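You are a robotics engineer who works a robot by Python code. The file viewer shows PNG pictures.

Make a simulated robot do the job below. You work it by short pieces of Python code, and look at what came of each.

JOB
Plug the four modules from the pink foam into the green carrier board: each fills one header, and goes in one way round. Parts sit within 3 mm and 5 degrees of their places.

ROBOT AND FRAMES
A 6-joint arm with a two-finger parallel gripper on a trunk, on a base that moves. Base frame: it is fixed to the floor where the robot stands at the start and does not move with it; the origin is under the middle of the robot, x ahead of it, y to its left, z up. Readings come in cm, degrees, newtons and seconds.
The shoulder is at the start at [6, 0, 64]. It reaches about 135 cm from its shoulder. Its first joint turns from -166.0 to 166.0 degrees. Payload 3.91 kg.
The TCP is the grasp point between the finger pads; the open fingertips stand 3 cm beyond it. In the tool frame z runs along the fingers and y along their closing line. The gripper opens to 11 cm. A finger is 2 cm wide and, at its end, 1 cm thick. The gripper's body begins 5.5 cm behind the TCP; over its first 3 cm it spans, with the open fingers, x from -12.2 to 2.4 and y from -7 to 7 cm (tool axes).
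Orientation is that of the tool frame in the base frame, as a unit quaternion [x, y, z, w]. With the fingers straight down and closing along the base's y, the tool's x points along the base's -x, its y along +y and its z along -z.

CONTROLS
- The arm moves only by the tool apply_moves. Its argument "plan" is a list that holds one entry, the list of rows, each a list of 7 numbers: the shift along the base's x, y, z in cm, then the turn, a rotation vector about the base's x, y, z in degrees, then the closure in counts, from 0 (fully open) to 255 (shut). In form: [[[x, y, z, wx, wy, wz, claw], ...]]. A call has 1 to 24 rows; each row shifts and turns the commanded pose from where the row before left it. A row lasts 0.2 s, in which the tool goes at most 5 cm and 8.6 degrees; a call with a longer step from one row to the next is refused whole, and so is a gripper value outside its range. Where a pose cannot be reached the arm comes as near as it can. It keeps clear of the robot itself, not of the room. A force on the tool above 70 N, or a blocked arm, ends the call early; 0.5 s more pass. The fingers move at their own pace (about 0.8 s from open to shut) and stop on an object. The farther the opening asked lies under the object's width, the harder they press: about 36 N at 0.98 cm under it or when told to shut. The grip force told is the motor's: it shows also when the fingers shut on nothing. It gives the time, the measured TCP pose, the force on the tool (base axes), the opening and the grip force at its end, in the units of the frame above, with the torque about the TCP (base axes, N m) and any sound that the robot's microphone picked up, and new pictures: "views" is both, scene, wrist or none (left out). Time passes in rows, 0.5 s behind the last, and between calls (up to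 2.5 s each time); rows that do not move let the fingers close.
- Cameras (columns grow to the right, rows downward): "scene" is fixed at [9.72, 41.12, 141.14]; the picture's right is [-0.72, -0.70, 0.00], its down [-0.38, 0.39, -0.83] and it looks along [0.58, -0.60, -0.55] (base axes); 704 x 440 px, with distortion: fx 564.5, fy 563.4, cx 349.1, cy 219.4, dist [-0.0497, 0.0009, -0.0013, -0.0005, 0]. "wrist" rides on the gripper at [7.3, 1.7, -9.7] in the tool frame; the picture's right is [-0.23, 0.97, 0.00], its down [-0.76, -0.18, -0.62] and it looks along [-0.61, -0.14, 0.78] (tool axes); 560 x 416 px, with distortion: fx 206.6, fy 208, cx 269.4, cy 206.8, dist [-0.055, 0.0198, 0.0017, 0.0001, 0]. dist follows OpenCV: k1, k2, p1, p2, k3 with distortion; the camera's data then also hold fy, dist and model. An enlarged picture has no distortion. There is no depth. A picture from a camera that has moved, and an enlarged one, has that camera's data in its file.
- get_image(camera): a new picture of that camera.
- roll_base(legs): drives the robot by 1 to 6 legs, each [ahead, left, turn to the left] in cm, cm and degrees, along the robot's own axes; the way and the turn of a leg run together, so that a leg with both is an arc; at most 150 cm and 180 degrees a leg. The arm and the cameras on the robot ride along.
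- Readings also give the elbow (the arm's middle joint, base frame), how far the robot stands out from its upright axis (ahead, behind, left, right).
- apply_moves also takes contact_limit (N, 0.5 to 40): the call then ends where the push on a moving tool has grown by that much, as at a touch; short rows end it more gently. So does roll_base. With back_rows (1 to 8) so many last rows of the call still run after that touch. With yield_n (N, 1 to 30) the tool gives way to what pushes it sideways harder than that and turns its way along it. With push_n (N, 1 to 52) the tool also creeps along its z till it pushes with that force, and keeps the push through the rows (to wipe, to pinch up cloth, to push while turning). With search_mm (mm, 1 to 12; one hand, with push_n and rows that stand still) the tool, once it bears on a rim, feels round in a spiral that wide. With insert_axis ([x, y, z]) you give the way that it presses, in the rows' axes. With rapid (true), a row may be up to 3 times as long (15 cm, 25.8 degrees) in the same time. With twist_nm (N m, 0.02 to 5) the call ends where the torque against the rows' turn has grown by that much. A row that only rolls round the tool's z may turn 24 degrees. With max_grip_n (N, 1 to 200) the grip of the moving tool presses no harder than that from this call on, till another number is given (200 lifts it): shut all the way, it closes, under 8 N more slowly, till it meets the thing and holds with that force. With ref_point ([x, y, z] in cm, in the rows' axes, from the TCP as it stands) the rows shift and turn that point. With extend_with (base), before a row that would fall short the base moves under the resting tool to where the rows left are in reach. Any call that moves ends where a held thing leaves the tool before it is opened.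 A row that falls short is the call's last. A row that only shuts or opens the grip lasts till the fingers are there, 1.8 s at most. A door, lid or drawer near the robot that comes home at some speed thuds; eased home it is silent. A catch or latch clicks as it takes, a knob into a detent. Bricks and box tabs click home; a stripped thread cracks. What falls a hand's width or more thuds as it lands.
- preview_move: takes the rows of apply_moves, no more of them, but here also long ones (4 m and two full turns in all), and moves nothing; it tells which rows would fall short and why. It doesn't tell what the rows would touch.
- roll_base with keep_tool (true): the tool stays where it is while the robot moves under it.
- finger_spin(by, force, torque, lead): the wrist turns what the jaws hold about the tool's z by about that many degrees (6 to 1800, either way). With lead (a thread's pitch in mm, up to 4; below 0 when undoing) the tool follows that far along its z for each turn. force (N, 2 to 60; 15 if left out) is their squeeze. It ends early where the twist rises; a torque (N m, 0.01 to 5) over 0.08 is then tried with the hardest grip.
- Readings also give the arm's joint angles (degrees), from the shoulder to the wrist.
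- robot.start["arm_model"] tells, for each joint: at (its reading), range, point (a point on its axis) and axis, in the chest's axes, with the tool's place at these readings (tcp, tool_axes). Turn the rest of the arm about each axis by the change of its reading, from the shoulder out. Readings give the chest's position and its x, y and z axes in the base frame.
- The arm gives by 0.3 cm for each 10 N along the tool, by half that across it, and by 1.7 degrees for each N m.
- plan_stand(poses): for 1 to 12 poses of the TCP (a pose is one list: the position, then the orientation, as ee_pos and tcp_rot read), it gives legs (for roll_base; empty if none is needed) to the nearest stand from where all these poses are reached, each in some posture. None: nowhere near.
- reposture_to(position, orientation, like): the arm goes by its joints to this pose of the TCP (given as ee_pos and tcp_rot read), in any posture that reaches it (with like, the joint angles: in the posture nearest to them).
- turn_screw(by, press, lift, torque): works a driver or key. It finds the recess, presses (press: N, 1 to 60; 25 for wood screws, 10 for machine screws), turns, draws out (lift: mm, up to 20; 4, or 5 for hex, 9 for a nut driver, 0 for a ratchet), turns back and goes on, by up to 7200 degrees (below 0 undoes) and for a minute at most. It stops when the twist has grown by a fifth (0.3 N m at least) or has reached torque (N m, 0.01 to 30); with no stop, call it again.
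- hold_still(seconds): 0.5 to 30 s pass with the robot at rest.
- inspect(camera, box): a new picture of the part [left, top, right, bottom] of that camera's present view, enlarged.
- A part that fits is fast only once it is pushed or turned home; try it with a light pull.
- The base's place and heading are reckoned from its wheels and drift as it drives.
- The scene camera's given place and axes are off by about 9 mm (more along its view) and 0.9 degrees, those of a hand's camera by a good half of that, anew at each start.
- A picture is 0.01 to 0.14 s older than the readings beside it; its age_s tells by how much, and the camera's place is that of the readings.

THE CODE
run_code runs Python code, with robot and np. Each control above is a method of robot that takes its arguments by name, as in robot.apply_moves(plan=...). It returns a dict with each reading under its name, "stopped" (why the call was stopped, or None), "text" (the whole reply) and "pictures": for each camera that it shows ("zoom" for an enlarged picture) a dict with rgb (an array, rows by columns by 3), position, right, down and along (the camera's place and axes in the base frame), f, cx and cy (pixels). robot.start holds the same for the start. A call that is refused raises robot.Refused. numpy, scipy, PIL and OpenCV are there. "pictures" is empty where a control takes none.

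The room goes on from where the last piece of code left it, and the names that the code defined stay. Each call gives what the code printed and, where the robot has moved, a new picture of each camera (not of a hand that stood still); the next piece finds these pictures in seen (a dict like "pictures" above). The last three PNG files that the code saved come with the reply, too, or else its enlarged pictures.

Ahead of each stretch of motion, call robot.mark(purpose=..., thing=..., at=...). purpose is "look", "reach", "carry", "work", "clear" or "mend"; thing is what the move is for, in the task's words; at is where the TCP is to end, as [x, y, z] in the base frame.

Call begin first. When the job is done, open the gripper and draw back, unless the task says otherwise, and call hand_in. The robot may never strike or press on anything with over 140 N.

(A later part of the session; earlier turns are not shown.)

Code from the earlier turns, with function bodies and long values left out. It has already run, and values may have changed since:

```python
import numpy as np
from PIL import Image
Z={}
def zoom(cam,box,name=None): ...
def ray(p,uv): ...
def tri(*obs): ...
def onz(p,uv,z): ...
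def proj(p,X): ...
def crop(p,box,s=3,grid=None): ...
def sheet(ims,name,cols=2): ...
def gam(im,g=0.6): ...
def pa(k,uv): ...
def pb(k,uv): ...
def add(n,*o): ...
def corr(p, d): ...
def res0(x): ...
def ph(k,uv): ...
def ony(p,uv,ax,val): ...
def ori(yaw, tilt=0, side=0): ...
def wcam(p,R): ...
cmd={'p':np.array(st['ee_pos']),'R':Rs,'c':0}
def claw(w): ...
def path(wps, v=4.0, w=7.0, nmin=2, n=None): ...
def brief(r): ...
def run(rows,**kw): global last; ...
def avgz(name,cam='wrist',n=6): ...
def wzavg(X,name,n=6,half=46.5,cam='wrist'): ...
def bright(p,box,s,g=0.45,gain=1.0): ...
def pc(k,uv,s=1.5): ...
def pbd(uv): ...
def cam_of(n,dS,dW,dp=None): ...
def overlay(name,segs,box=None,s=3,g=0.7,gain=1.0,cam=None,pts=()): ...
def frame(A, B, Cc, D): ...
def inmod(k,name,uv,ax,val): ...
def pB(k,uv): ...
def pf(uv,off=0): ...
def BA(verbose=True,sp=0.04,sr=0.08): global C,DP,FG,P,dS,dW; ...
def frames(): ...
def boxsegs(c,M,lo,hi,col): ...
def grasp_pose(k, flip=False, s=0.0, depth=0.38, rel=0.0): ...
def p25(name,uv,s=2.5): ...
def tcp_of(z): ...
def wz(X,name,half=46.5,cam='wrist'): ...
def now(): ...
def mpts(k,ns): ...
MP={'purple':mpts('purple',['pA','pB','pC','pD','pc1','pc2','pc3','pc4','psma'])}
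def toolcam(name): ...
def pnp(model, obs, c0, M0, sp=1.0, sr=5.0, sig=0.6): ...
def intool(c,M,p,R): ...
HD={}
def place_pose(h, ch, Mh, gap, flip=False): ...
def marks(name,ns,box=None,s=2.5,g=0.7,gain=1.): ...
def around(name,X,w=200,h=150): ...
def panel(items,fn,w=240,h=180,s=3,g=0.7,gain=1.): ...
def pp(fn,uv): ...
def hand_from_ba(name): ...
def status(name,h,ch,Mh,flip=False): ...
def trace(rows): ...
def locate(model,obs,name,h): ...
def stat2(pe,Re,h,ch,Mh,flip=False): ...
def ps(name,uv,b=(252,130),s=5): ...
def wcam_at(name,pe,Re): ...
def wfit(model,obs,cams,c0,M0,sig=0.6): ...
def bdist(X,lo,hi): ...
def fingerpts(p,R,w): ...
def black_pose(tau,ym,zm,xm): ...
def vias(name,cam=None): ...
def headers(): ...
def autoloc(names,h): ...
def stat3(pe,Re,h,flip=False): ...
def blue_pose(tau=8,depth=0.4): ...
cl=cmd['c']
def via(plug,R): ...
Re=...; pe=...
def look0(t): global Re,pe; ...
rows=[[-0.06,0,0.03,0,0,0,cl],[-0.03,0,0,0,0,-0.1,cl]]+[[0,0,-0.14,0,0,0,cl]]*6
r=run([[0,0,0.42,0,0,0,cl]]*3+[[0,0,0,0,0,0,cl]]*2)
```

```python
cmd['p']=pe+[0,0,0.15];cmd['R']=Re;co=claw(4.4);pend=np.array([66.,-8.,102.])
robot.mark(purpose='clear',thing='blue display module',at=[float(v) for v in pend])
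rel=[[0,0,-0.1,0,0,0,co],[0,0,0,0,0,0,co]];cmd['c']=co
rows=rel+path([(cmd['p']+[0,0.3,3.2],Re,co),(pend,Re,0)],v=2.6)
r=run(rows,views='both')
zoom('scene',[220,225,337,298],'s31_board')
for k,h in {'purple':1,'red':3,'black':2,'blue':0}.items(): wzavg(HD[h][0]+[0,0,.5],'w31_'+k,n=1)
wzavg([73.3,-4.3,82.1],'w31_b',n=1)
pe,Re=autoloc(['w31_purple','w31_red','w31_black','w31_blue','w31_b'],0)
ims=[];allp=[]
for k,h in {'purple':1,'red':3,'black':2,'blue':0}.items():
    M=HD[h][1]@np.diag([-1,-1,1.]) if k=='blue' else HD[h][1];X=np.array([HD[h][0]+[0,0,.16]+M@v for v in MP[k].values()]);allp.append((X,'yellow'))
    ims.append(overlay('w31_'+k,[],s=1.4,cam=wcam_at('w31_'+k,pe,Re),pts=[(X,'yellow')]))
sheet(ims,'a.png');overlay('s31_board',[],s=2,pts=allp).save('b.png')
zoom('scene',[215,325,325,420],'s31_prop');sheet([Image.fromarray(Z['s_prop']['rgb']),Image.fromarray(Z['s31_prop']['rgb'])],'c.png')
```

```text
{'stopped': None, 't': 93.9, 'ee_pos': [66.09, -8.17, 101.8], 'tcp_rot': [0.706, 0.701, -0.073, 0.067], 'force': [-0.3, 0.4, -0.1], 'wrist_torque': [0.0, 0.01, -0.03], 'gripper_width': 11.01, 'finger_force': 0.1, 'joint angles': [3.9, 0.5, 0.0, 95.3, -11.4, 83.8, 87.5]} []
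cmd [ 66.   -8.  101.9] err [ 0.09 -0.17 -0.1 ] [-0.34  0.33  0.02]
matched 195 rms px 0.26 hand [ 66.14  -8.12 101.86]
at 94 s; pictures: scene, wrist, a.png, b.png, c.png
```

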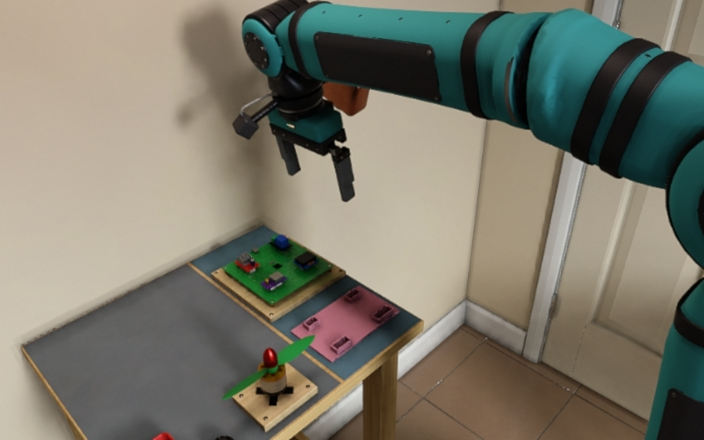

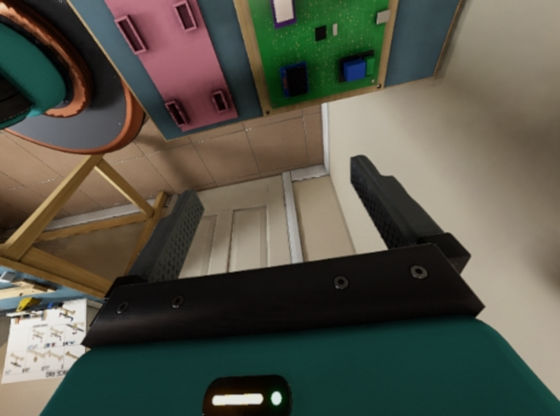

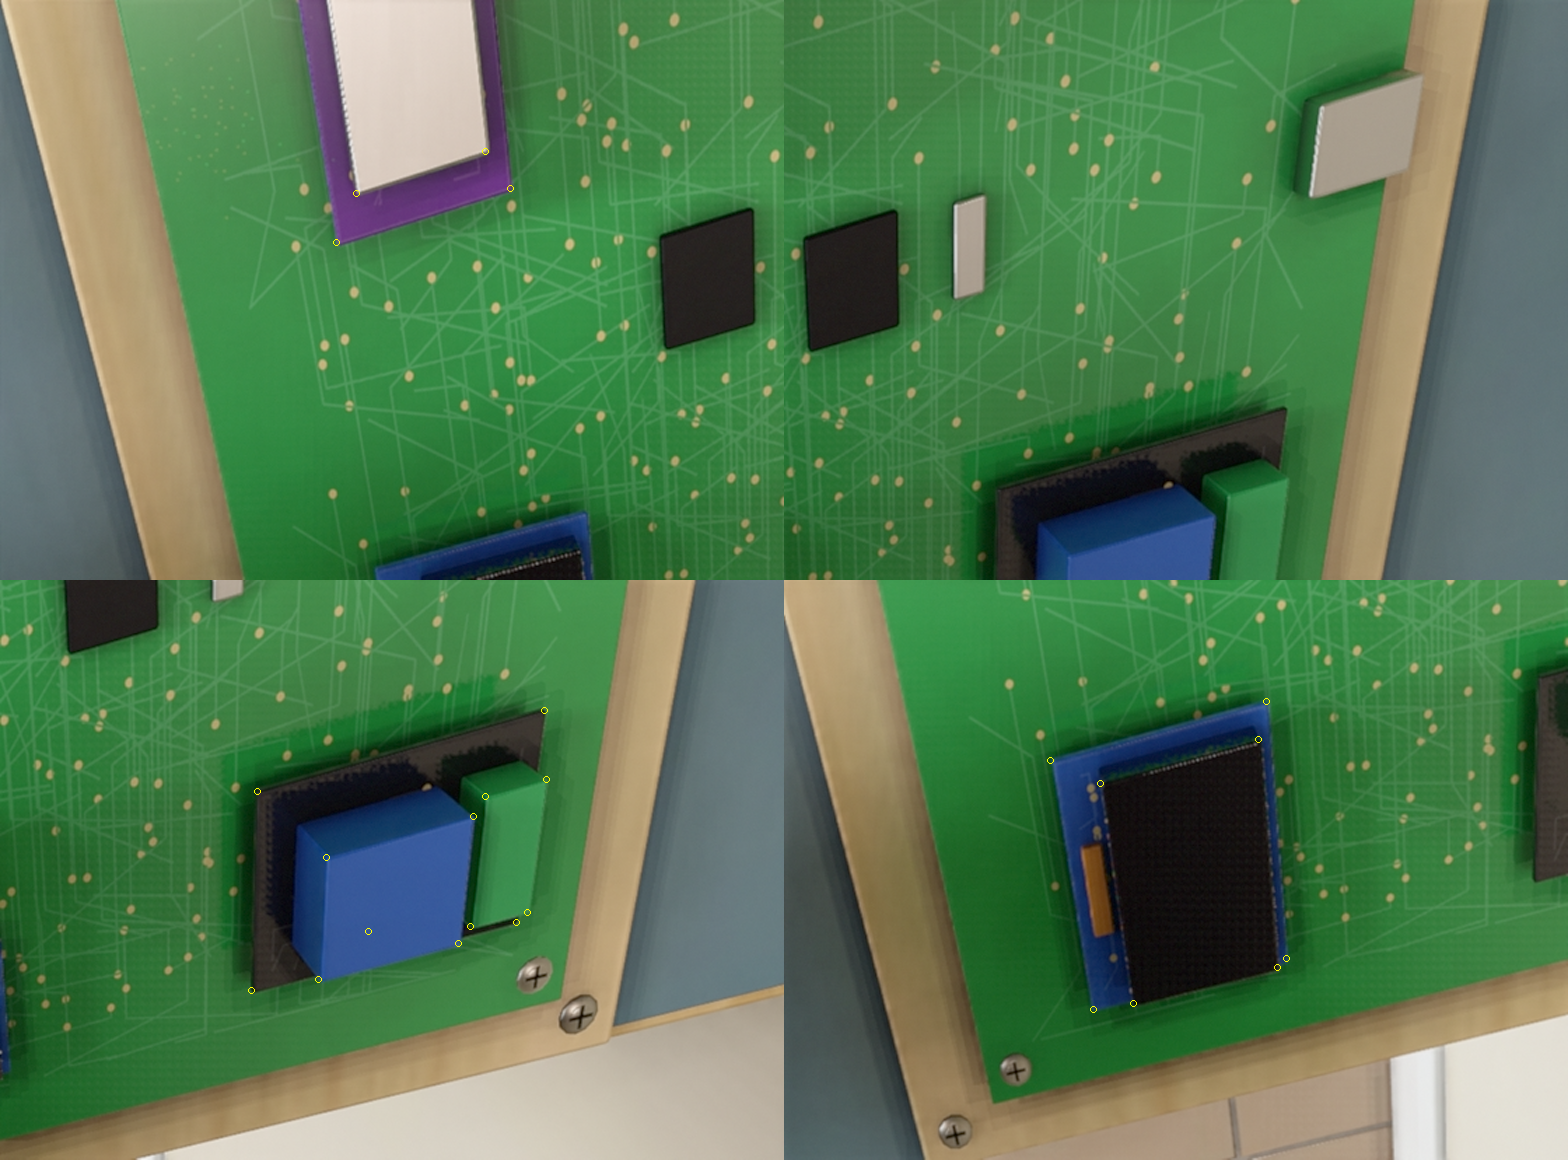

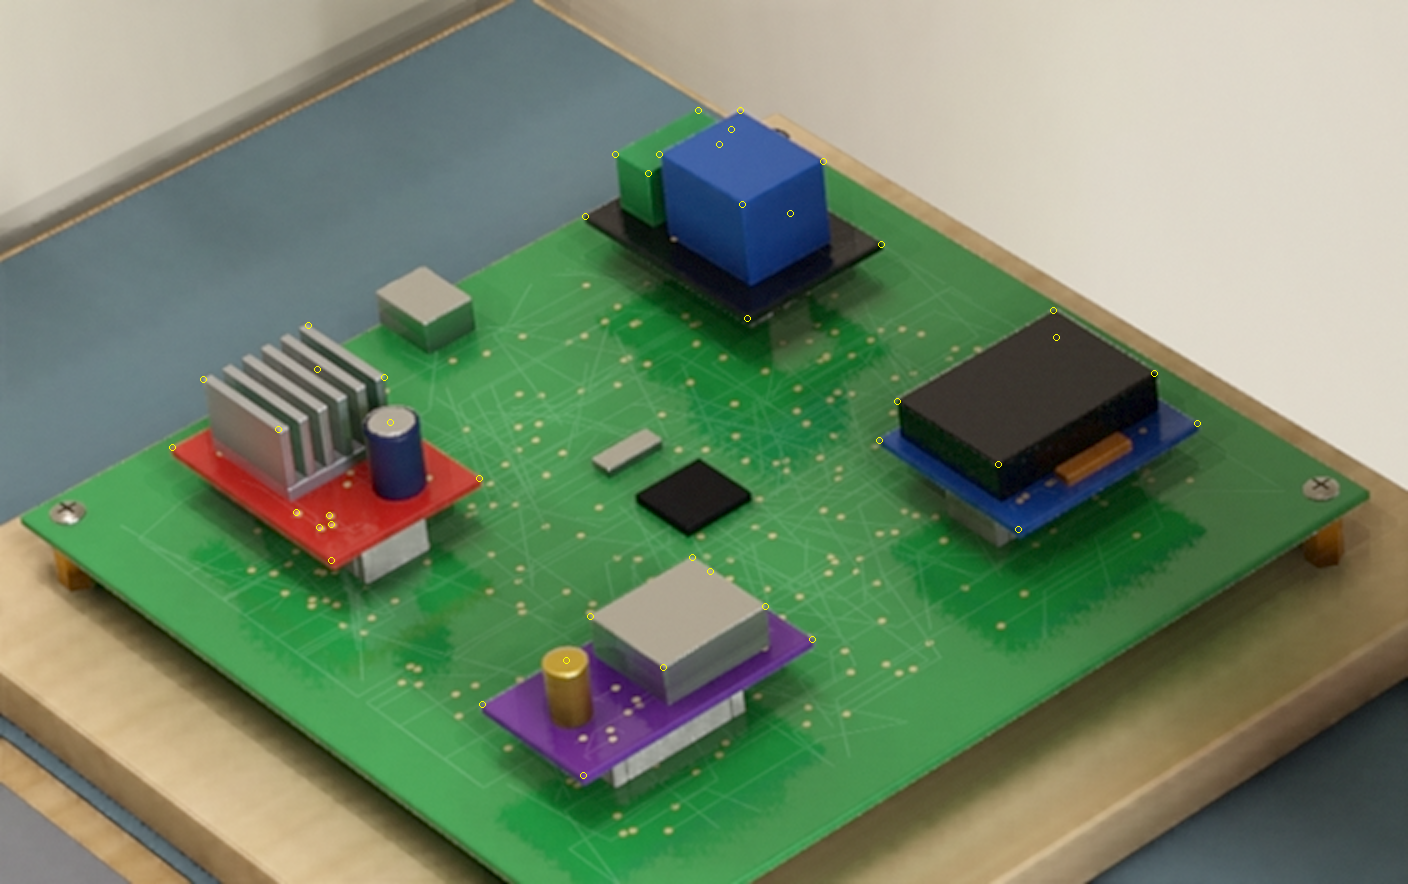

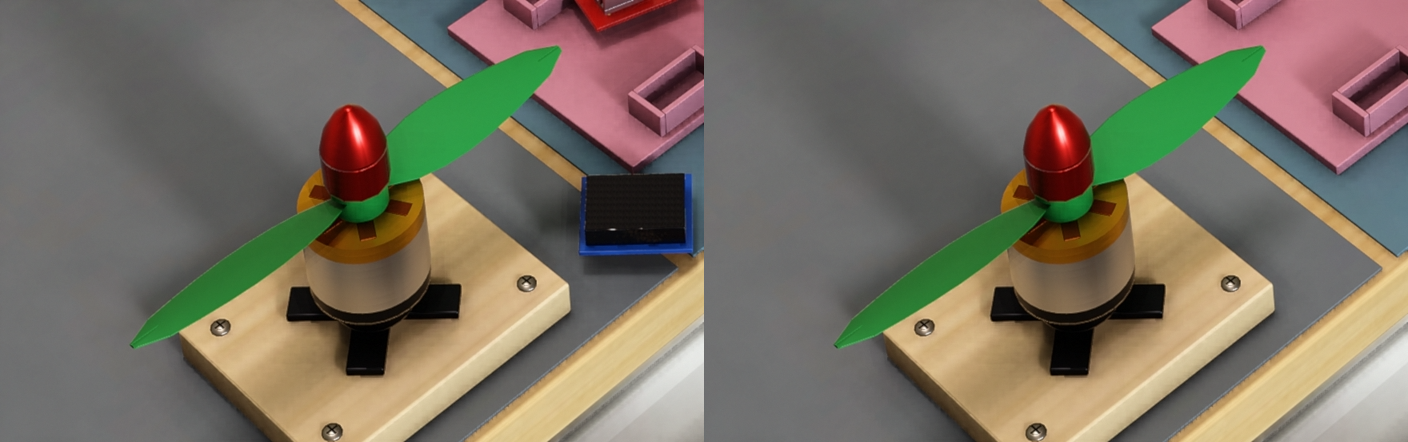

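Request:
hand_in()

```text
Handed in.
```

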